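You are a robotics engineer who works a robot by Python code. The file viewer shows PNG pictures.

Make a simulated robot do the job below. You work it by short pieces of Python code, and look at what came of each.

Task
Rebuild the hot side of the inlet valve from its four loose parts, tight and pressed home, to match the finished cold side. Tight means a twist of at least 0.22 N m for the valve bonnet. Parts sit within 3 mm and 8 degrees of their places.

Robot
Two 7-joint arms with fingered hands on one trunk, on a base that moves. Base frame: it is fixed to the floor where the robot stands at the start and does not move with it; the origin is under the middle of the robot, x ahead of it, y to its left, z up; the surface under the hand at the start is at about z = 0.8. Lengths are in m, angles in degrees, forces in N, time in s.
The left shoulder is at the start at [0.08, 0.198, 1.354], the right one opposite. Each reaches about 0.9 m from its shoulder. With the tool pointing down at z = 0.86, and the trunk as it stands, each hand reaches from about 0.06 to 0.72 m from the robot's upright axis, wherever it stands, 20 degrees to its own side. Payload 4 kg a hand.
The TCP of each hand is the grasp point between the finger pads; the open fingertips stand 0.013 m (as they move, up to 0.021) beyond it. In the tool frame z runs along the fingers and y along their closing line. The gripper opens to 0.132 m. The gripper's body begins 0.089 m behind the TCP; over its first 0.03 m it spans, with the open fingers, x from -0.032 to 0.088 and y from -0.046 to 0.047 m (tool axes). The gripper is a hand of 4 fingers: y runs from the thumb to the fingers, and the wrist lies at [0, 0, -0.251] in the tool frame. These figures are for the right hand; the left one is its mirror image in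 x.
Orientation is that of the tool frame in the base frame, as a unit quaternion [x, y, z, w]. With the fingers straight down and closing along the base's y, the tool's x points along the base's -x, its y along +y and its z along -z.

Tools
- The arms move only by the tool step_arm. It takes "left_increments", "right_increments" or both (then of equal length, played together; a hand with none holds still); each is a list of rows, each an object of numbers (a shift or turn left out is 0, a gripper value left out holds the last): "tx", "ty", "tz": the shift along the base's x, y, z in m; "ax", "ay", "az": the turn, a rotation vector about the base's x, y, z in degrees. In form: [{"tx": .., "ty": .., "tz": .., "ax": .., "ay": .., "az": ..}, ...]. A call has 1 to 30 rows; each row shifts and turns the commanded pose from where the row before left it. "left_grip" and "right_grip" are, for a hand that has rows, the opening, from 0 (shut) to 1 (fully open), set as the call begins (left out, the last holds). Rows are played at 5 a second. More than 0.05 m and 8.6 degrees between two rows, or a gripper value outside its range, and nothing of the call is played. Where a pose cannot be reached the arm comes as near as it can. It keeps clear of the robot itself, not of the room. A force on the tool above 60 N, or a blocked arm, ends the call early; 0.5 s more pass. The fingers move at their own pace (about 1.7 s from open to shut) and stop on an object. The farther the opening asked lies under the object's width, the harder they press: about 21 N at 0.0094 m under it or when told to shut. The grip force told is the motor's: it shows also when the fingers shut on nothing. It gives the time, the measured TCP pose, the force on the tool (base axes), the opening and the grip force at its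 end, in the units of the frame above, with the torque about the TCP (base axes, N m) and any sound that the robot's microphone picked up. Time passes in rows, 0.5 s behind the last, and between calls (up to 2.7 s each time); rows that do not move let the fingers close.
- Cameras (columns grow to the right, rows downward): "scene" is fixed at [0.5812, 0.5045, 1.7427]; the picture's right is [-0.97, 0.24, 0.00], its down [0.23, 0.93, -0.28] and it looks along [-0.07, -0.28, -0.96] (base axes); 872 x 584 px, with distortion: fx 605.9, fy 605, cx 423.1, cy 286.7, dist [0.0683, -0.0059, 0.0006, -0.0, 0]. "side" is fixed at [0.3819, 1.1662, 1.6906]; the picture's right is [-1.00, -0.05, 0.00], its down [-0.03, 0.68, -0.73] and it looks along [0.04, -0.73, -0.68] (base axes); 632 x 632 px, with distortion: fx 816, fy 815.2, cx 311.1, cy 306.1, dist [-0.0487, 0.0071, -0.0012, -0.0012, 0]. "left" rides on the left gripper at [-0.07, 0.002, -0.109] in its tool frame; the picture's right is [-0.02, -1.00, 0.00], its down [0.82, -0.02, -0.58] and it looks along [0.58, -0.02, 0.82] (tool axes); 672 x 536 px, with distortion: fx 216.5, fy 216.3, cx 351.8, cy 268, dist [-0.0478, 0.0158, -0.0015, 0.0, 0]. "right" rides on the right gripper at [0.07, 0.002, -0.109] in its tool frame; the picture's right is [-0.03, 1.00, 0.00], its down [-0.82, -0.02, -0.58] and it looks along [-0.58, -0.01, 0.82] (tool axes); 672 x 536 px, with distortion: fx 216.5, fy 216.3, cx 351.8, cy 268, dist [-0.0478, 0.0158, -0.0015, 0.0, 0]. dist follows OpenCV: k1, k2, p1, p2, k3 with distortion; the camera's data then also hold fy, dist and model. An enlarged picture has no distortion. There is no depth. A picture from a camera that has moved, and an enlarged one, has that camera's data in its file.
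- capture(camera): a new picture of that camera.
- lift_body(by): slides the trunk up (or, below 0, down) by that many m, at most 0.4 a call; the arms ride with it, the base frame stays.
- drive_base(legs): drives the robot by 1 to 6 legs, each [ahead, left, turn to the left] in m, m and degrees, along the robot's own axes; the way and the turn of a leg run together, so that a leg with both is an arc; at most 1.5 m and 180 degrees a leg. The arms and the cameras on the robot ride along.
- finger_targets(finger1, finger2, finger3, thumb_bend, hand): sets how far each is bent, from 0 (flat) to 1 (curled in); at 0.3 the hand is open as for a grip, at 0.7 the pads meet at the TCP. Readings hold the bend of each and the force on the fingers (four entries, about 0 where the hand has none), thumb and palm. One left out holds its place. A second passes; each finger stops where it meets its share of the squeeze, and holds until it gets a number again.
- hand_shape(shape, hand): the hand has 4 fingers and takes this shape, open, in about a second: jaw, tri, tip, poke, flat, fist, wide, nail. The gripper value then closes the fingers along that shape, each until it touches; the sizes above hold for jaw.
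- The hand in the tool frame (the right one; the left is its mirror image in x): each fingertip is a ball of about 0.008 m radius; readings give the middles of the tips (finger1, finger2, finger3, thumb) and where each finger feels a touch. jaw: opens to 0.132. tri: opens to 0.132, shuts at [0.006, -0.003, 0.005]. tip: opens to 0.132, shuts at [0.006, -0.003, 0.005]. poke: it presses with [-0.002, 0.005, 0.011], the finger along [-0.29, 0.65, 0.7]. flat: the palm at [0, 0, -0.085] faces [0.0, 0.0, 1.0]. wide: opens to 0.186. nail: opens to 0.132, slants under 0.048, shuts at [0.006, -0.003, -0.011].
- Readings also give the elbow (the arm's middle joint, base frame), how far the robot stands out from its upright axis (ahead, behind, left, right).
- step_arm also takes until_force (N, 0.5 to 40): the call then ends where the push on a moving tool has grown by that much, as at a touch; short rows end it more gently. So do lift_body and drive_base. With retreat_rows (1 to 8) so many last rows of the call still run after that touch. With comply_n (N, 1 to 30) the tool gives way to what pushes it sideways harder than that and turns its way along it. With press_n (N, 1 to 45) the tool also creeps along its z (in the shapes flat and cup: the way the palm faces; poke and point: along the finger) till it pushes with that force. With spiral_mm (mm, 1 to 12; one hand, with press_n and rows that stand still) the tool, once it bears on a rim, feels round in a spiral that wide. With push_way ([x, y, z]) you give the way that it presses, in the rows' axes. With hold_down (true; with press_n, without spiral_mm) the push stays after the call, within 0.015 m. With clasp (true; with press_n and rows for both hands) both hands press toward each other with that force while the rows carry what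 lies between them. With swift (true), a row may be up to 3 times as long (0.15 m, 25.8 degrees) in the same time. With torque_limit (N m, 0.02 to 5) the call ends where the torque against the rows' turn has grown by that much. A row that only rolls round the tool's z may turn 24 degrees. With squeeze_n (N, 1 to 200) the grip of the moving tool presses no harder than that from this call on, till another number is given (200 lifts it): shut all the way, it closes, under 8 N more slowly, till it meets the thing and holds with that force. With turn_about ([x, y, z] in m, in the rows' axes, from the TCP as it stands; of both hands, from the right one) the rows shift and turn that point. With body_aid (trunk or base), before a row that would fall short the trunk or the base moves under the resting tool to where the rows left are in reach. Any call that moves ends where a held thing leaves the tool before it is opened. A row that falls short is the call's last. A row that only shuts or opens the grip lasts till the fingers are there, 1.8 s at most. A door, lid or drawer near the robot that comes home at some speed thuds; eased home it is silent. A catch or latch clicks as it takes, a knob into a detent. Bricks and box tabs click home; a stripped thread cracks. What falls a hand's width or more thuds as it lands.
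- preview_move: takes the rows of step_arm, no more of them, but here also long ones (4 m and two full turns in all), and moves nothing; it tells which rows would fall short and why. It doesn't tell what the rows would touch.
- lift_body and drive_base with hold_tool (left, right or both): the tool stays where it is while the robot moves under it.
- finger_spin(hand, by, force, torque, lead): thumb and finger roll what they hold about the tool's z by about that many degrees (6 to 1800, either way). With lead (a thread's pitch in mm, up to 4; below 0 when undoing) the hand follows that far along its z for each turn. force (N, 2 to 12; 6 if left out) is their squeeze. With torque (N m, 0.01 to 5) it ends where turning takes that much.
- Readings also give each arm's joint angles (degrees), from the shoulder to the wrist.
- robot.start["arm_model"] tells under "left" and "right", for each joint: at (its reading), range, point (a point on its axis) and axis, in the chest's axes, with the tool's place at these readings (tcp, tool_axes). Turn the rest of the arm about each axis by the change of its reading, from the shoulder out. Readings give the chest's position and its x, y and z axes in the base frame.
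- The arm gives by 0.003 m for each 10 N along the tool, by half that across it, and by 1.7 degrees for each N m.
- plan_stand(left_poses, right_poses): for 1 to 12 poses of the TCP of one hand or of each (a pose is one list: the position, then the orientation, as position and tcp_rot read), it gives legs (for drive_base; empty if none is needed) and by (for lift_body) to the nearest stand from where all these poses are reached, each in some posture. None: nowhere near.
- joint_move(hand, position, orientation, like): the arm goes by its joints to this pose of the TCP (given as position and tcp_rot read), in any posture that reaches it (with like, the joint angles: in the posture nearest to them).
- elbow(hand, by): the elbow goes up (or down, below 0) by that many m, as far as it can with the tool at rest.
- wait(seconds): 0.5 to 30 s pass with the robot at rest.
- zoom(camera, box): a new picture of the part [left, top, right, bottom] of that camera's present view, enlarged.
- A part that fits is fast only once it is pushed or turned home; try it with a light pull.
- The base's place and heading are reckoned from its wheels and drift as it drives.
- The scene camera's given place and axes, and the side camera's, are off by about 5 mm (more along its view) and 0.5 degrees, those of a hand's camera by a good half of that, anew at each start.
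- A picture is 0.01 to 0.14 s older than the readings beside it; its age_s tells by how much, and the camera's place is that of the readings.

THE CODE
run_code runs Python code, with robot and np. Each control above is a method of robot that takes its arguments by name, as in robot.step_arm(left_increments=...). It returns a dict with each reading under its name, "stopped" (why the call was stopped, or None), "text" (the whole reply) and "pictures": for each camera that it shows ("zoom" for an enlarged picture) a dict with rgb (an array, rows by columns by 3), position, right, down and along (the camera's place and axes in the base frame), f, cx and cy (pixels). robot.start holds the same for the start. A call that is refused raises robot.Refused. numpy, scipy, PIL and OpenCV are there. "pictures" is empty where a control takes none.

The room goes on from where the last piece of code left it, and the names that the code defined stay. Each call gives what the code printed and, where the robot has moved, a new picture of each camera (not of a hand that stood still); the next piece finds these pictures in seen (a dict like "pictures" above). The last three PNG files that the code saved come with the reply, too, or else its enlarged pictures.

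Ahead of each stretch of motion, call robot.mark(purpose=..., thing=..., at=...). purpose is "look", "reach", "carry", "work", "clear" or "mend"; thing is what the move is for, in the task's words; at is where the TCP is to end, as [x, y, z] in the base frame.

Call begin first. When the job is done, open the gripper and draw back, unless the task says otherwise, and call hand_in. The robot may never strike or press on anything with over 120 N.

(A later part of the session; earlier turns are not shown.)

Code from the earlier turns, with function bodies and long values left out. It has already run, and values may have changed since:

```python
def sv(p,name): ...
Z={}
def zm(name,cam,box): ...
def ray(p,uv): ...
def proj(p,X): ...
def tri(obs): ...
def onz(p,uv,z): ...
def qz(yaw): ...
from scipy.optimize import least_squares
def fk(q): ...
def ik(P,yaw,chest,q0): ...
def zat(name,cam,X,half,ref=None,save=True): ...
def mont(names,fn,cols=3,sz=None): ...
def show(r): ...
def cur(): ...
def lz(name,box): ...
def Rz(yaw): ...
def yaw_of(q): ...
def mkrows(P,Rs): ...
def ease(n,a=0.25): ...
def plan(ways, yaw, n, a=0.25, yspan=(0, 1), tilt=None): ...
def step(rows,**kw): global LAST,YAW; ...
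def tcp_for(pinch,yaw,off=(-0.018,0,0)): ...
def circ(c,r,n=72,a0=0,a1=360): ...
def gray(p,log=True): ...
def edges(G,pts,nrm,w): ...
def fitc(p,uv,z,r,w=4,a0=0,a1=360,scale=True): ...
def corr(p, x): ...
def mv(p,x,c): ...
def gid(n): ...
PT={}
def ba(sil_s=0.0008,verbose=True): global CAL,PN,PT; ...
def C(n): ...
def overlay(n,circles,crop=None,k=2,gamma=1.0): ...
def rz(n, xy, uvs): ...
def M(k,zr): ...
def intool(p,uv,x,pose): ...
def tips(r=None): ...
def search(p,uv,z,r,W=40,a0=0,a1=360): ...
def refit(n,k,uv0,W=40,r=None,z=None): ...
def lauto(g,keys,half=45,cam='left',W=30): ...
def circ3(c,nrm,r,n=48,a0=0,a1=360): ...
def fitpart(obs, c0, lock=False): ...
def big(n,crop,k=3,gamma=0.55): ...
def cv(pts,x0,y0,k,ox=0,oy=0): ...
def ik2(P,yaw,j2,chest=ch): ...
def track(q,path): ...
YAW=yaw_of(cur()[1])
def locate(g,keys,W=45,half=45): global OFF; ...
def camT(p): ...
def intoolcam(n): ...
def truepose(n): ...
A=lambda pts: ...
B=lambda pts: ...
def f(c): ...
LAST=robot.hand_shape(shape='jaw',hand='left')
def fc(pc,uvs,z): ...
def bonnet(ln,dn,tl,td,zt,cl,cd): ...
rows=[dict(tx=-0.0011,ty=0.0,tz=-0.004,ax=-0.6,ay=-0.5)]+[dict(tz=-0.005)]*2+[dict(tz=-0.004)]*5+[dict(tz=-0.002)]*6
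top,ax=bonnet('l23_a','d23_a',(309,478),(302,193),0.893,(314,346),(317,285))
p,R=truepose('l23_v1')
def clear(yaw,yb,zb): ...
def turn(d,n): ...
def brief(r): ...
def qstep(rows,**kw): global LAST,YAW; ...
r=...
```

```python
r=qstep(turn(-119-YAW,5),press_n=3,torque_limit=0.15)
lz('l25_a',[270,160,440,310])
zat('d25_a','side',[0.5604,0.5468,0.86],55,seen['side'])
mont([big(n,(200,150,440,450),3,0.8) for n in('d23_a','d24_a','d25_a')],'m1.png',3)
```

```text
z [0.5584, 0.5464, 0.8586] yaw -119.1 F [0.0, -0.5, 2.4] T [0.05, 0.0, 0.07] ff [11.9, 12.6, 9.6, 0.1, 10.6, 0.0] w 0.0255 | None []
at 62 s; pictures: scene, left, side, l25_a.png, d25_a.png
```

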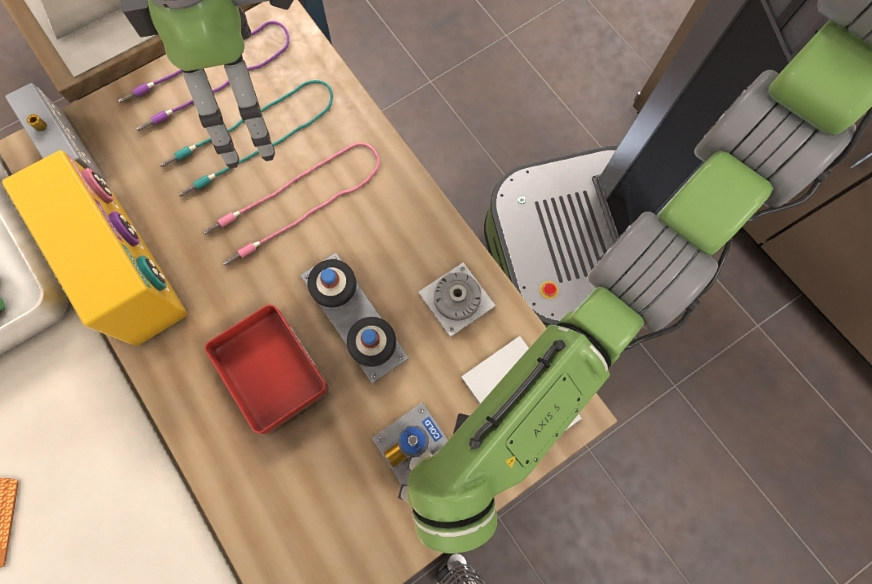

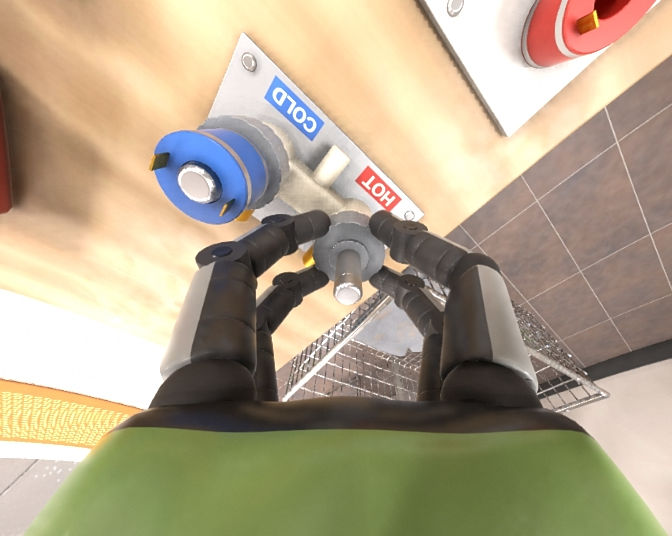

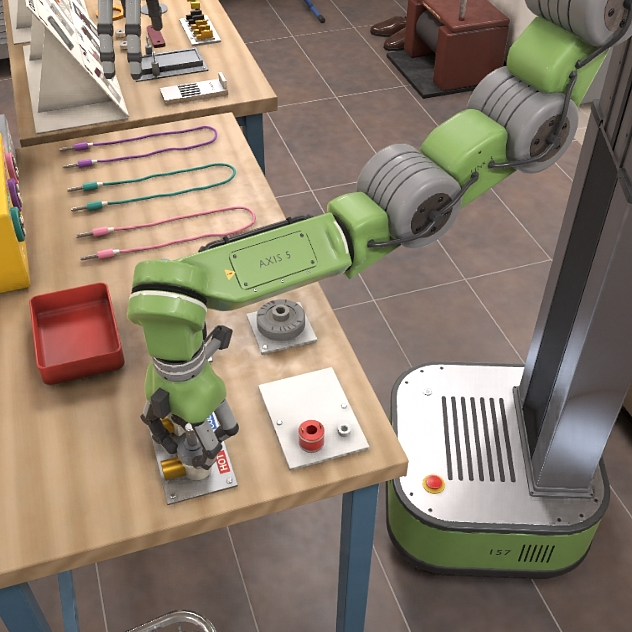

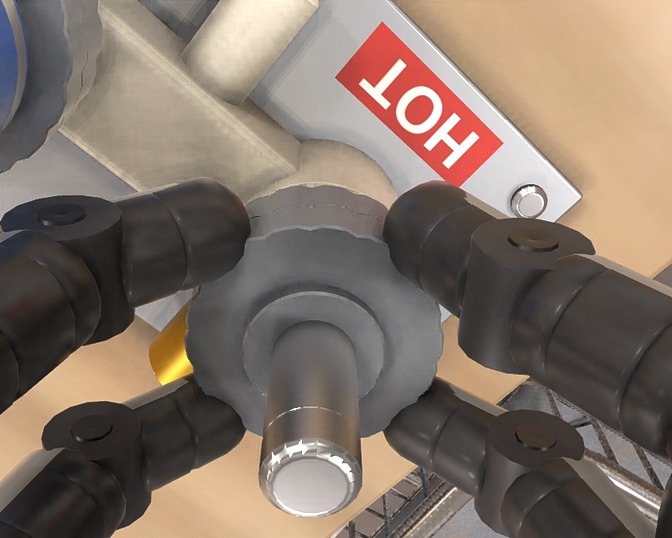

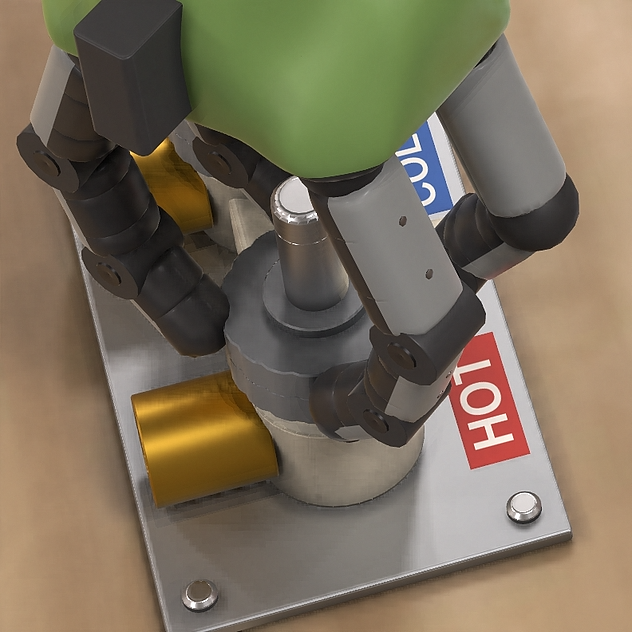

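```python
def stroke(lim=0.15,n=7,end=-119,dz=0.0006,dxy=(0,0)):
    d=-20-YAW
    rows=[{}]+turn(d,6);rows[0]=dict()
    for x_ in rows[1:]: x_.update(tz=dz/6,tx=dxy[0]/6,ty=dxy[1]/6)
    r=qstep(rows,left_grip=0.29)
    if r['stopped']: return r
    r=qstep([{}],left_grip=0.0,squeeze_n=10)
    return qstep(turn(end-YAW,n),press_n=3,torque_limit=lim)
G=[25]
def height():
    G[0]+=1;g=G[0];n=f'd{g}_a';zat(n,'side',[0.5604,0.5468,0.872],40)
    z=HZ[-1]-0.0005;p=C(n)
    uv,rr,e=fitc(p,search(p,proj(p,[0.5605,0.5465,z-0.0327])[0],z-0.0327,0.012,8,20,200),z-0.0327,0.012,3,20,200,False)
    s=least_squares(lambda h:proj(p,[0.5605,0.5465,h[0]])[0]-uv,[z],x_scale=.001);HZ.append(s.x[0]+0.0327);print('  tube top z',round(HZ[-1],4),s.fun.round(1),round(e,2))
HZ=[0.8937];height()
r=stroke();height()
lz('l27_a',[270,160,440,310])
```

```text
tube top z 0.893 [-0.1  0. ] 0.19
  z [0.5573, 0.5468, 0.8581] yaw -19.5 F [0.0, -0.5, 0.0] T [-0.01, 0.02, -0.02] ff [0.0, 0.0, 0.0, 0.0, 0.0, 0.0] w 0.0406 | None []
  z [0.5574, 0.5472, 0.8586] yaw -19.7 F [-0.8, -0.8, 0.0] T [0.0, -0.01, 0.02] ff [5.3, 4.8, 4.8, 0.1, 5.0, 0.0] w 0.0243 | None []
  z [0.5584, 0.5473, 0.8564] yaw -119.5 F [-0.3, 2.4, 3.8] T [0.03, 0.0, -0.01] ff [10.0, 10.3, 10.2, 0.1, 10.4, 0.0] w 0.0257 | None []
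  tube top z 0.8924 [-0.1  0. ] 0.25
at 67 s; pictures: scene, side, d26_a.png, d27_a.png, l27_a.png
```

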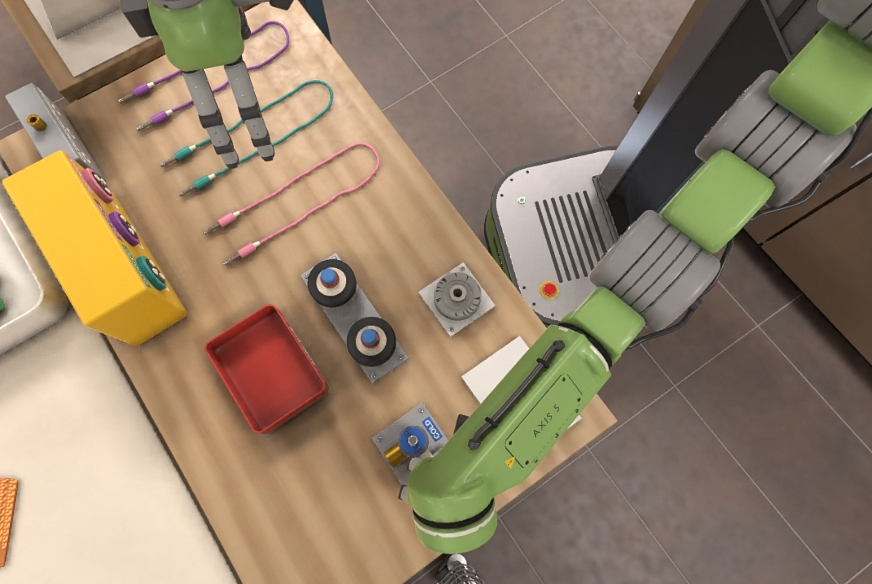

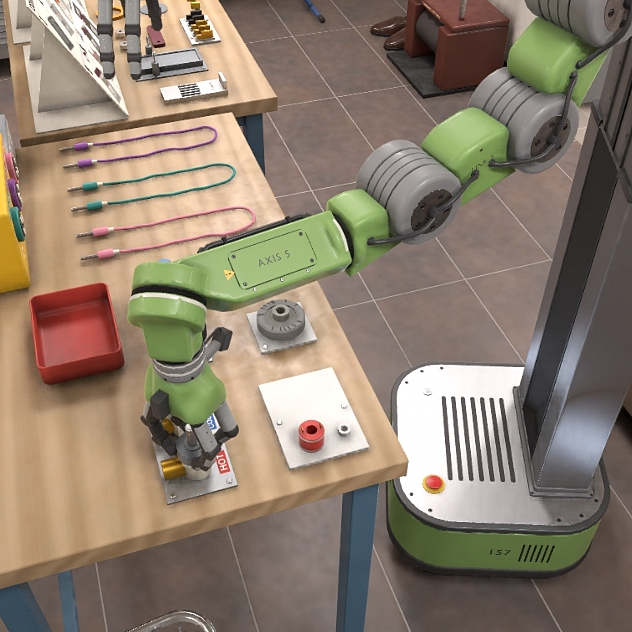

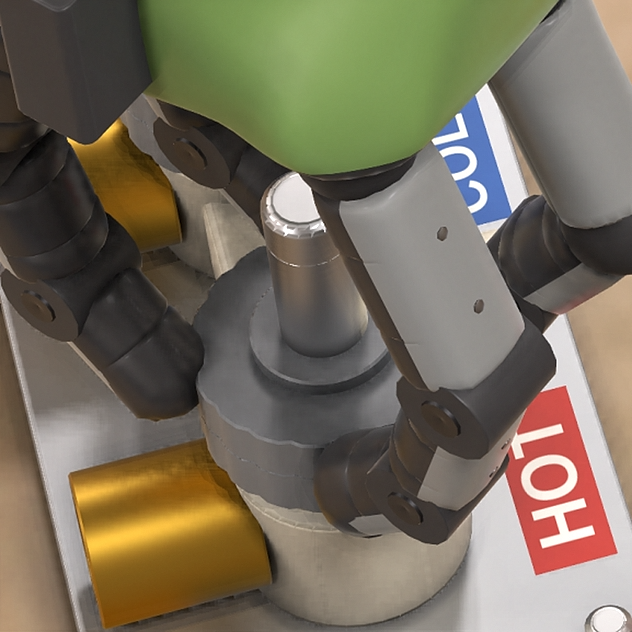

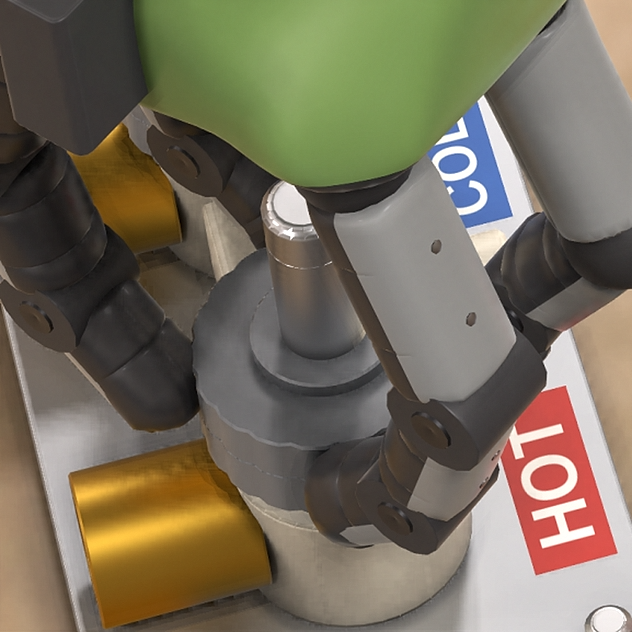

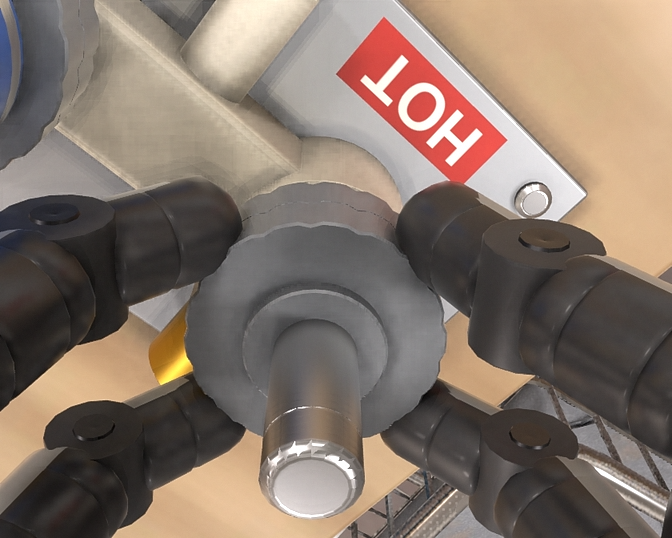

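```python
import os,glob
for i in range(6):
    if HZ[-1]<0.8885+0.0012: break
    p=cur()[0]
    dz=float(np.clip(HZ[-1]-0.0340-p[2],-0.001,0.003))
    dxy=np.clip(np.array([0.5586,0.5470])-p[:2],-0.0006,0.0006)*0.5
    r=stroke(dz=dz,dxy=(float(dxy[0]),float(dxy[1])));height()
    if r['stopped']: break
    if i<5: os.remove(f'd{G[0]}_a.png')
lz('l40_a',[270,160,440,310]);sv(Z[f'd{G[0]}_a'],'m1.png')
```

```text
z [0.5595, 0.5468, 0.8577] yaw -19.7 F [0.1, -0.2, -0.8] T [-0.02, 0.0, -0.02] ff [0.0, 0.0, 0.1, 0.1, 0.0, 0.0] w 0.0387 | None []
  z [0.5585, 0.5477, 0.8567] yaw -19.6 F [-0.3, -0.7, 0.5] T [0.01, -0.01, 0.05] ff [6.8, 6.0, 6.7, 0.0, 5.6, 0.0] w 0.0255 | None []
  z [0.5591, 0.5475, 0.8565] yaw -119.2 F [0.4, 1.9, 2.5] T [0.04, -0.01, 0.03] ff [8.8, 9.1, 9.0, 0.0, 8.0, 0.0] w 0.0257 | None []
  tube top z 0.8919 [-0.1  0. ] 0.24
  z [0.559, 0.5472, 0.8569] yaw -19.9 F [-0.7, -0.4, 0.3] T [0.01, 0.0, 0.01] ff [0.1, 0.1, 0.0, 0.0, 0.0, 0.0] w 0.0402 | None []
  z [0.5591, 0.5473, 0.8567] yaw -20.1 F [0.0, 0.0, 0.0] T [0.01, -0.01, -0.02] ff [4.1, 3.0, 4.1, 0.0, 3.4, 0.1] w 0.0271 | None []
  z [0.5594, 0.5467, 0.8551] yaw -118.8 F [0.9, 1.1, 2.4] T [0.04, 0.02, 0.01] ff [8.0, 9.3, 8.5, 0.0, 9.0, 0.1] w 0.0266 | None []
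  tube top z 0.8913 [-0.2  0. ] 0.25
  z [0.559, 0.5482, 0.8565] yaw -19.9 F [-1.5, -1.0, 0.3] T [-0.01, -0.02, -0.03] ff [0.0, 0.0, 0.0, 0.1, 0.0, 0.0] w 0.038 | None []
  z [0.5592, 0.5472, 0.8561] yaw -20.1 F [-0.2, 0.7, -0.6] T [0.02, 0.0, -0.01] ff [5.4, 3.6, 4.0, 0.0, 4.5, 0.0] w 0.0287 | None []
  z [0.5603, 0.5469, 0.8546] yaw -118.9 F [2.1, -2.3, 2.6] T [-0.04, 0.05, 0.04] ff [10.7, 9.6, 7.3, 0.1, 9.2, 0.1] w 0.0266 | None []
  tube top z 0.8908 [-0.1  0. ] 0.26
  z [0.5588, 0.5467, 0.8548] yaw -19.5 F [0.0, -0.1, -0.8] T [-0.03, 0.04, -0.01] ff [0.1, 0.0, 0.0, 0.1, 0.0, 0.1] w 0.0386 | None []
  z [0.559, 0.5471, 0.8545] yaw -19.8 F [-0.7, 0.9, 0.0] T [0.0, -0.04, 0.02] ff [5.5, 4.4, 4.3, 0.0, 5.0, 0.0] w 0.0272 | None []
  z [0.5592, 0.5476, 0.8533] yaw -119.5 F [2.2, 0.7, 1.6] T [-0.01, 0.0, 0.02] ff [10.3, 9.5, 9.0, 0.0, 7.9, 0.0] w 0.0265 | None []
  tube top z 0.8903 [-0.1  0. ] 0.23
  z [0.5571, 0.5464, 0.8539] yaw -19.2 F [-0.1, -0.5, -0.4] T [-0.03, -0.03, 0.01] ff [0.0, 0.0, 0.0, 0.1, 0.1, 0.0] w 0.038 | None []
  z [0.5573, 0.5468, 0.8539] yaw -19.5 F [0.2, -0.7, -1.1] T [0.0, -0.02, -0.01] ff [4.3, 4.3, 3.6, 0.1, 4.6, 0.0] w 0.0261 | None []
  z [0.5584, 0.5479, 0.8524] yaw -119.3 F [1.2, 1.4, 4.1] T [0.0, 0.02, 0.07] ff [7.6, 10.2, 7.5, 0.0, 9.5, 0.0] w 0.0262 | None []
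  tube top z 0.8897 [-0.2  0. ] 0.25
at 96 s; pictures: scene, left, side, l40_a.png, m1.png
```

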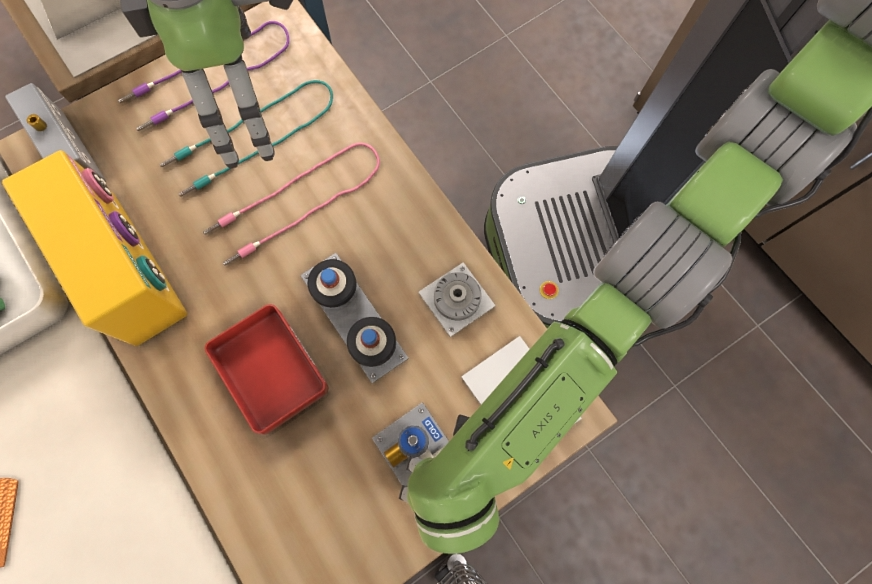

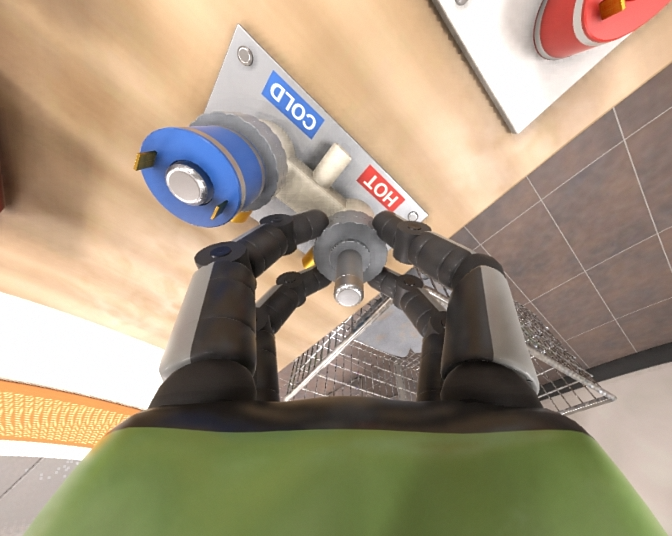

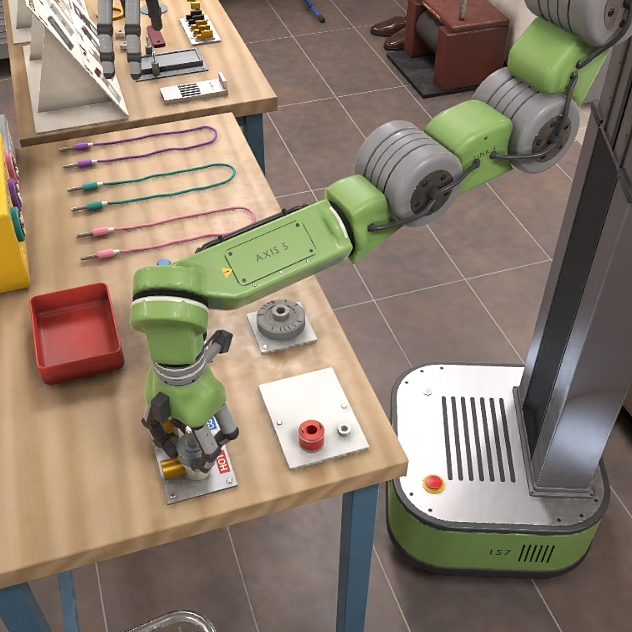

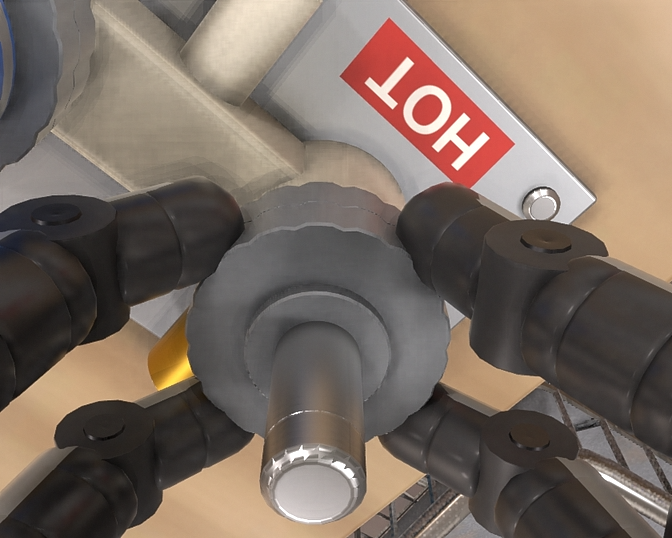

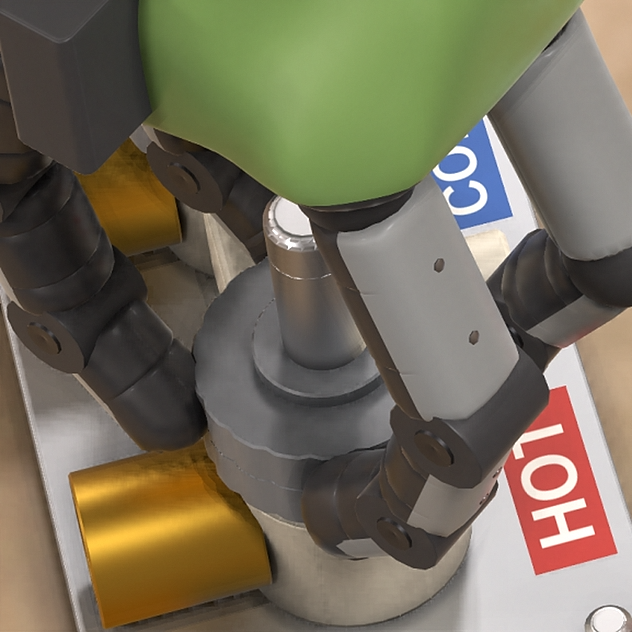

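```python
print(LAST['left_joint angles'])
for i in range(3):
    p=cur()[0]
    dz=float(np.clip(HZ[-1]-0.0332-p[2],-0.001,0.004))
    dxy=np.clip(np.array([0.5586,0.5470])-p[:2],-0.0006,0.0006)*0.5
    r=stroke(lim=0.14,n=9 if i==0 else 14,end=-116,dz=dz,dxy=(float(dxy[0]),float(dxy[1])));height()
    if r['stopped']: break
    os.remove(f'd{G[0]}_a.png')
lz('l41_a',[270,160,440,310]);sv(Z[f'd{G[0]}_a'],'m1.png')
```

```text
[34.3, 23.5, 48.5, 14.6, 33.6, -104.7, -30.6]
  z [0.5585, 0.5465, 0.8535] yaw -19.7 F [0.9, 0.8, 0.6] T [0.0, -0.01, 0.01] ff [0.0, 0.0, 0.0, 0.0, 0.1, 0.0] w 0.0397 | None []
  z [0.558, 0.5459, 0.8542] yaw -19.8 F [0.7, 0.0, 0.1] T [0.0, 0.02, -0.03] ff [9.1, 8.8, 8.5, 0.0, 7.1, 0.1] w 0.0266 | None []
  z [0.5589, 0.5472, 0.853] yaw -116.1 F [-0.7, 0.8, 5.2] T [-0.02, 0.03, 0.02] ff [8.6, 9.9, 9.8, 0.1, 9.2, 0.0] w 0.0264 | None []
  tube top z 0.8891 [-0.2  0. ] 0.25
  z [0.5587, 0.5471, 0.8533] yaw -19.9 F [0.6, 0.0, 0.8] T [-0.05, -0.01, -0.01] ff [0.1, 0.0, 0.1, 0.0, 0.1, 0.1] w 0.0375 | None []
  z [0.5587, 0.5468, 0.8528] yaw -20.3 F [-0.3, -1.0, 0.0] T [0.0, 0.0, -0.06] ff [6.0, 5.9, 6.1, 0.0, 6.3, 0.1] w 0.0258 | None []
  z [0.5599, 0.5469, 0.854] yaw -115.7 F [-1.9, 2.0, 2.3] T [-0.02, 0.05, 0.04] ff [8.0, 9.7, 9.3, 0.0, 10.4, 0.2] w 0.0247 | None []
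  tube top z 0.8886 [-0.2  0. ] 0.25
  z [0.5593, 0.5464, 0.8516] yaw -19.8 F [-0.2, 0.2, -0.3] T [-0.02, 0.0, 0.01] ff [0.1, 0.1, 0.0, 0.0, 0.1, 0.0] w 0.0388 | None []
  z [0.5592, 0.5465, 0.8513] yaw -20.1 F [-1.0, 0.8, -0.3] T [-0.02, 0.02, -0.04] ff [5.0, 6.0, 5.3, 0.1, 5.6, 0.1] w 0.0258 | None []
  z [0.5594, 0.5475, 0.8488] yaw -115.8 F [-0.2, 4.7, 2.5] T [0.01, 0.04, 0.03] ff [8.4, 10.4, 10.1, 0.0, 10.2, 0.0] w 0.0259 | None []
  tube top z 0.8881 [-0.2  0. ] 0.25
at 116 s; pictures: scene, left, side, l41_a.png, m1.png
```

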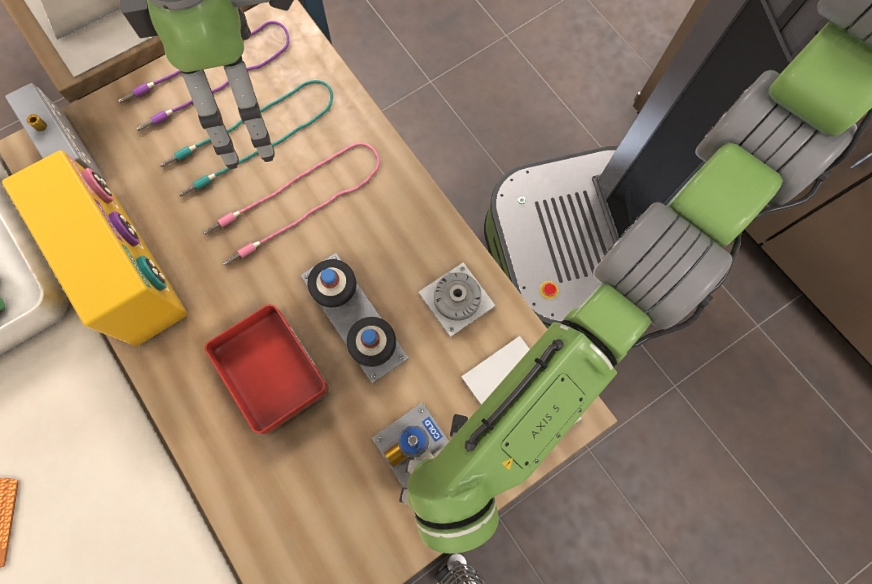

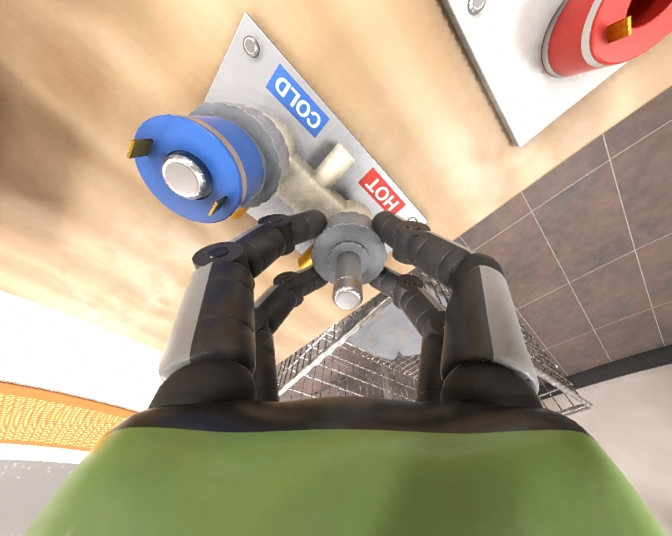

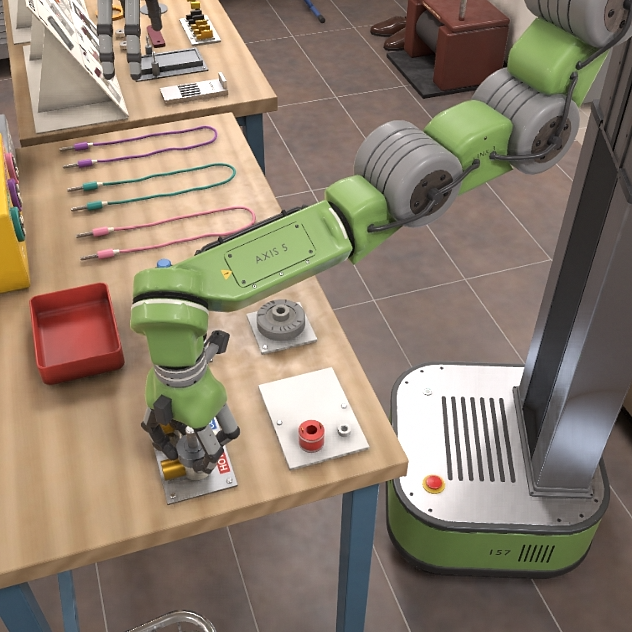

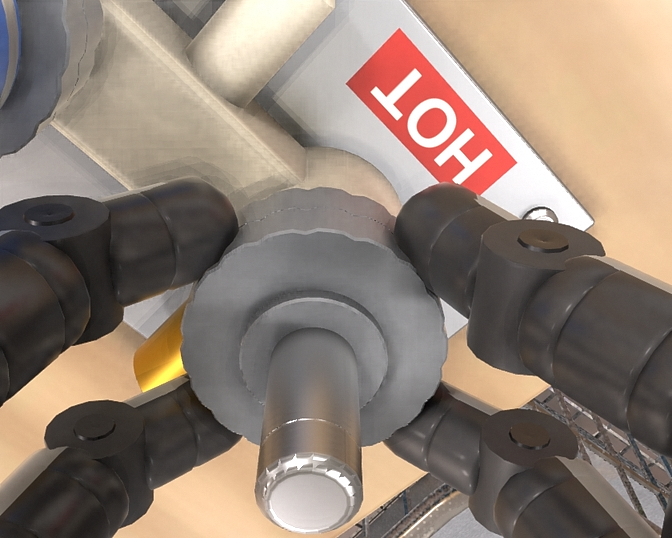

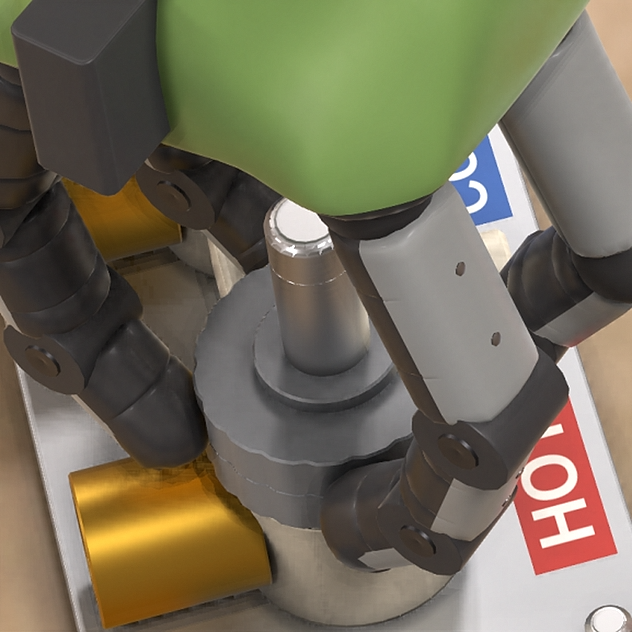

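```python
p=cur()[0]
r=stroke(lim=0.14,n=16,end=-116,dz=float(HZ[-1]-0.0325-p[2]),dxy=(-0.0004,-0.0006));height()
lz('l42_a',[270,160,440,310]);print(r['text'])
```

```text
z [0.5578, 0.5439, 0.8536] yaw -19.8 F [0.2, -0.6, 0.0] T [-0.02, 0.03, -0.02] ff [0.0, 0.1, 0.0, 0.1, 0.0, 0.0] w 0.0386 | None []
  z [0.5577, 0.5438, 0.8533] yaw -20.0 F [0.1, -0.6, 0.5] T [0.05, 0.02, 0.06] ff [2.4, 2.6, 2.2, 0.0, 2.5, 0.1] w 0.0257 | None []
  z [0.5584, 0.5472, 0.8504] yaw -116.2 F [-1.7, 6.8, 3.6] T [0.09, 0.02, -0.02] ff [7.4, 9.7, 11.6, 0.0, 8.2, 0.0] w 0.0242 | None []
  tube top z 0.8876 [-0.3  0. ] 0.24
t: 123.6
left_position: [0.5584, 0.5472, 0.8504]
left_tcp_rot: [0.849, 0.528, 0.0, 0.003]
left_ft_force: [-1.7, 6.8, 3.6]
left_ft_torque: [0.09, 0.02, -0.02]
left_gripper_width: 0.0242
left_finger_force: 10.0
left_shape: jaw
left_bend: [0.63, 0.62, 0.64, 0.64]
left_finger forces: [7.4, 9.7, 11.6, 0.0, 8.2, 0.0]
left_fingertips: [[-0.0177, 0.0204, 0.0042], [0.0181, 0.0213, 0.0052], [0.0175, -0.0182, 0.0044], [-0.0193, -0.0165, 0.0052]]
left_touch: [[-0.0145, 0.0171, 0.004], [0.0143, 0.018, 0.0047], [0.0152, -0.0138, 0.0044], [-0.0154, -0.0146, 0.005]]
left_joint angles: [34.2, 22.9, 49.7, 13.9, 33.1, -104.3, -27.4]
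left_elbow: [0.3029, 0.3758, 1.1603]
right_position: [0.6822, 0.0979, 1.1729]
right_tcp_rot: [0.003, 1.0, -0.001, -0.002]
right_ft_force: [0.1, 0.3, 0.1]
right_ft_torque: [0.02, -0.01, 0.0]
right_gripper_width: 0.132
right_finger_force: 0.0
right_shape: jaw
right_bend: [0.3, 0.3, 0.3, 0.3]
right_finger forces: [0.0, 0.0, 0.0, 0.0, 0.1, 0.0]
right_fingertips: [[0.0179, 0.0746, 0.0047], [-0.0183, 0.0744, 0.0052], [-0.0179, -0.0735, 0.0054], [0.0184, -0.0743, 0.0057]]
right_joint angles: [-23.3, 79.1, 3.4, 35.6, 105.9, 163.8, 39.2]
right_elbow: [0.4155, -0.0204, 1.3161]
left joints allow a turn about the tool's z of: [150.0, -200.0]
trunk travel left (down, up): [-0.741, 0.099]
robot x, y, heading: [0.0263, 0.0469, -0.7]
stands out: [0.717, 0.275, 0.559, 0.283]
chest position: [0.0297, 0.0513, 1.3318]
chest axes: [[1.0, -0.0029, -0.0031], [0.0029, 1.0, -0.0027], [0.0031, 0.0027, 1.0]]
stops so far: 3
at 124 s; pictures: scene, side, d36_a.png, l42_a.png
```

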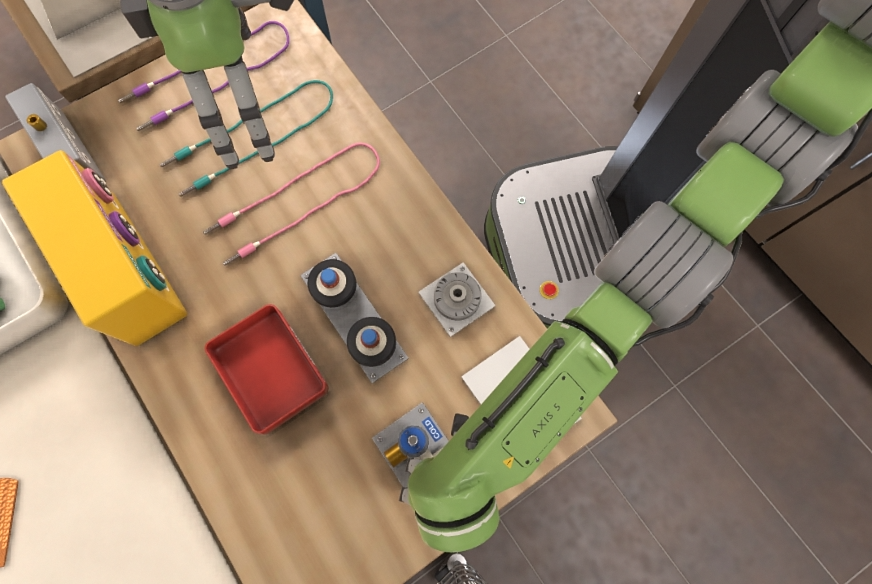

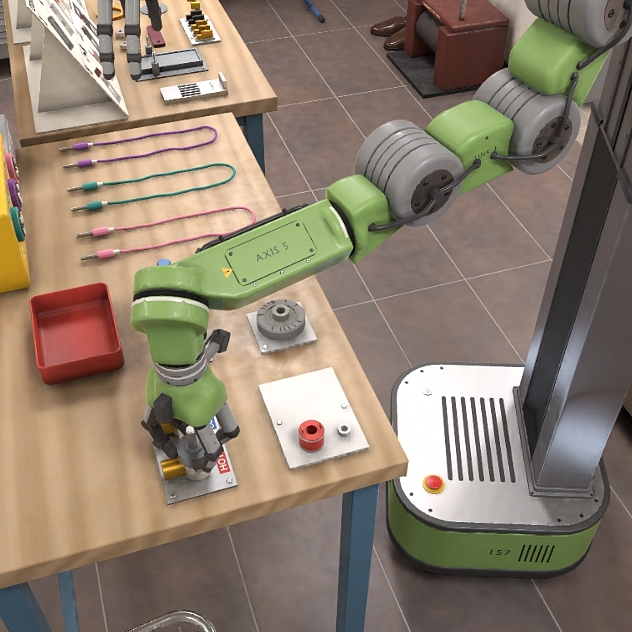

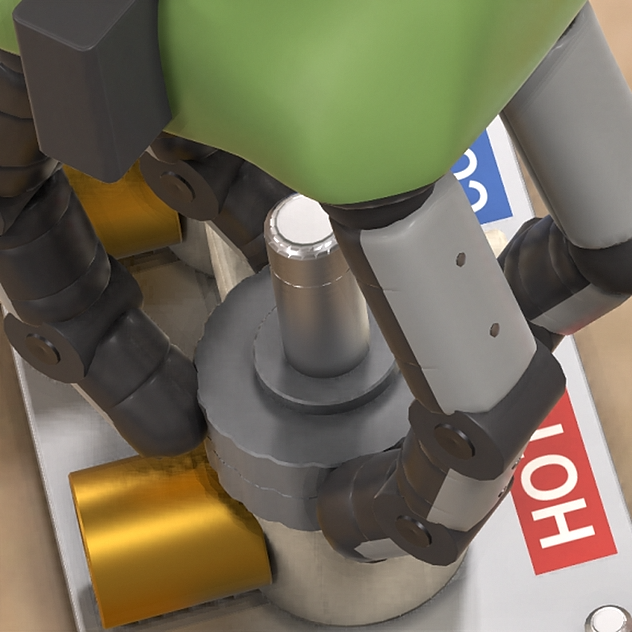

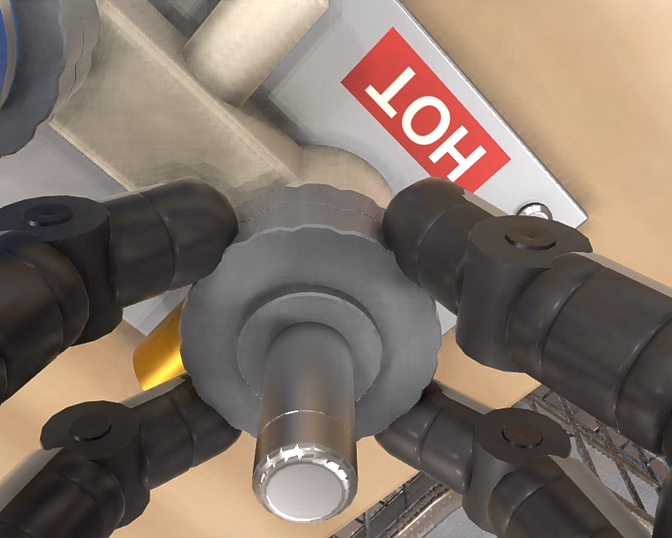

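```python
r=qstep([dict(ty=0.003,tx=0.0006,tz=0.0012)])
r=stroke(lim=0.14,n=16,end=-116,dz=0.002,dxy=(0,0));height()
lz('l43_a',[270,160,440,310])
```

```text
z [0.5587, 0.5475, 0.8503] yaw -116.4 F [-5.0, 0.1, 4.0] T [0.02, 0.02, 0.01] ff [8.8, 7.8, 10.0, 0.0, 10.5, 0.0] w 0.0242 | None []
  z [0.5594, 0.5481, 0.8521] yaw -19.3 F [-0.3, -0.5, 0.0] T [0.01, 0.04, -0.03] ff [0.1, 0.0, 0.0, 0.1, 0.1, 0.0] w 0.0406 | None []
  z [0.5597, 0.5483, 0.8524] yaw -19.7 F [-0.4, -1.3, 0.8] T [-0.04, 0.02, -0.03] ff [0.7, 0.8, 1.2, 0.0, 1.5, 0.0] w 0.0275 | None []
  z [0.5599, 0.5494, 0.8526] yaw -69.2 F [0.0, -1.6, 2.5] T [-0.02, -0.01, 0.07] ff [8.5, 9.2, 8.2, 0.0, 9.8, 0.0] w 0.0257 | stopped in row 9 (left hand): the torque grew by the amount asked; the commanded pose is now the measured one ['stopped in row 9 (left hand): the torque grew by the amount asked; the commanded pose is now the measured one']
  tube top z 0.8874 [-0.1  0. ] 0.25
at 131 s; pictures: scene, left, side, d37_a.png, l43_a.png
```

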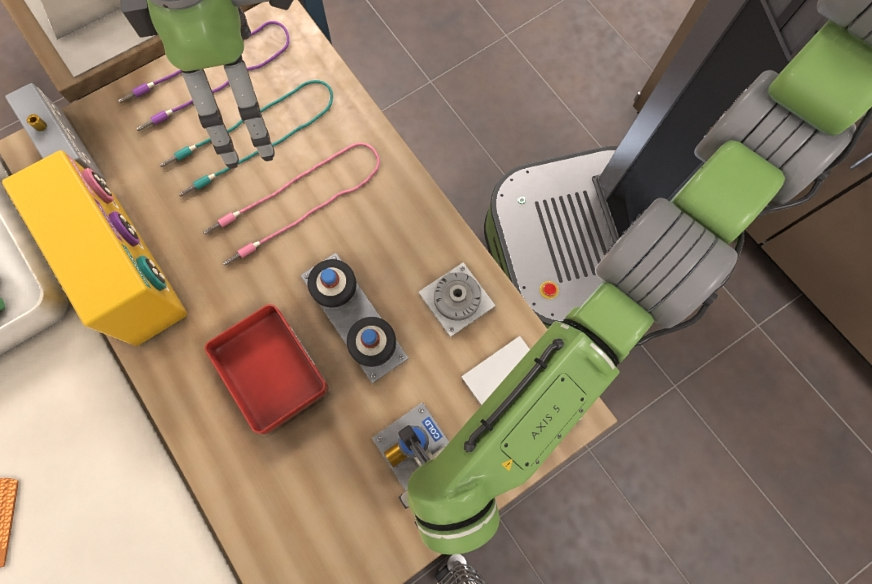

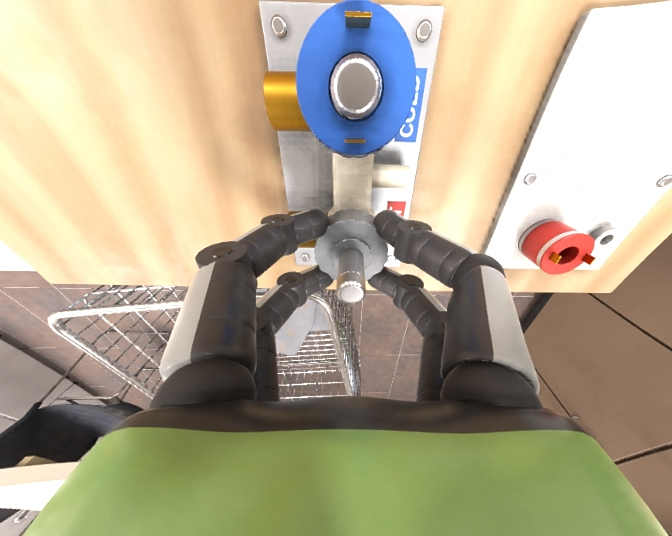

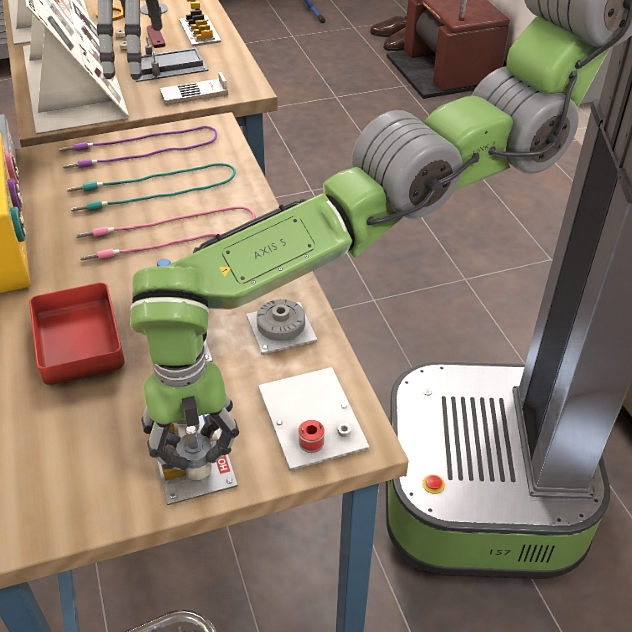

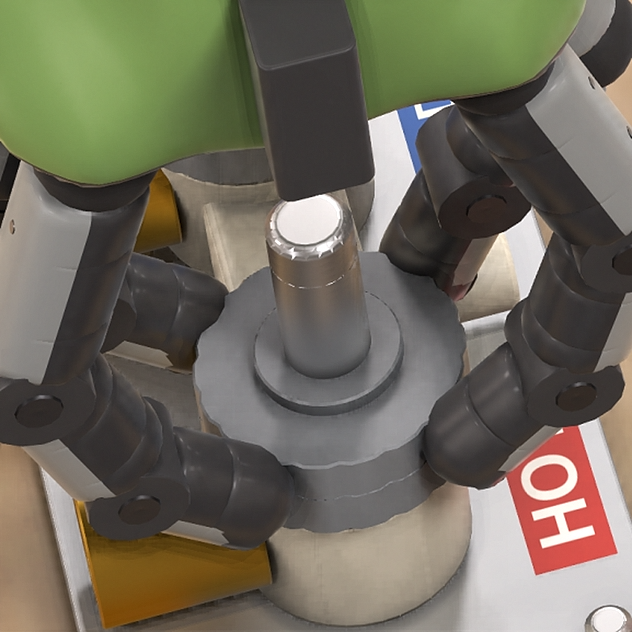

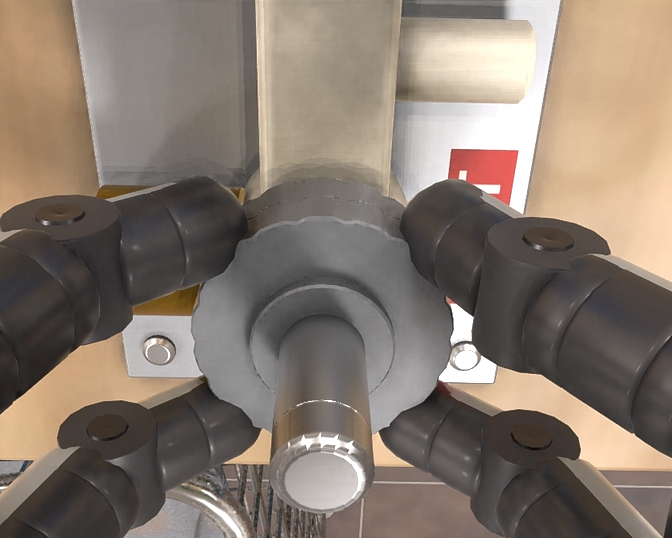

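```python
robot.mark(purpose='work',thing='valve bonnet',at=list(cur()[0]))
r=qstep([dict(az=-0.7)]*30,torque_limit=0.25)
lz('l44_a',[270,160,440,310]);zat('d44_a','side',[0.5604,0.5468,0.872],40)
mont([big(n,(180,280,480,560),3,0.8) for n in('d37_a','d44_a')],'m1.png',2)
```

```text
z [0.5601, 0.5492, 0.8525] yaw -89.5 F [0.2, -0.5, 1.6] T [0.05, 0.01, 0.32] ff [8.7, 11.7, 7.5, 0.1, 12.1, 0.1] w 0.0264 | None []
at 139 s; pictures: scene, left, side, l44_a.png, d44_a.png, m1.png
```

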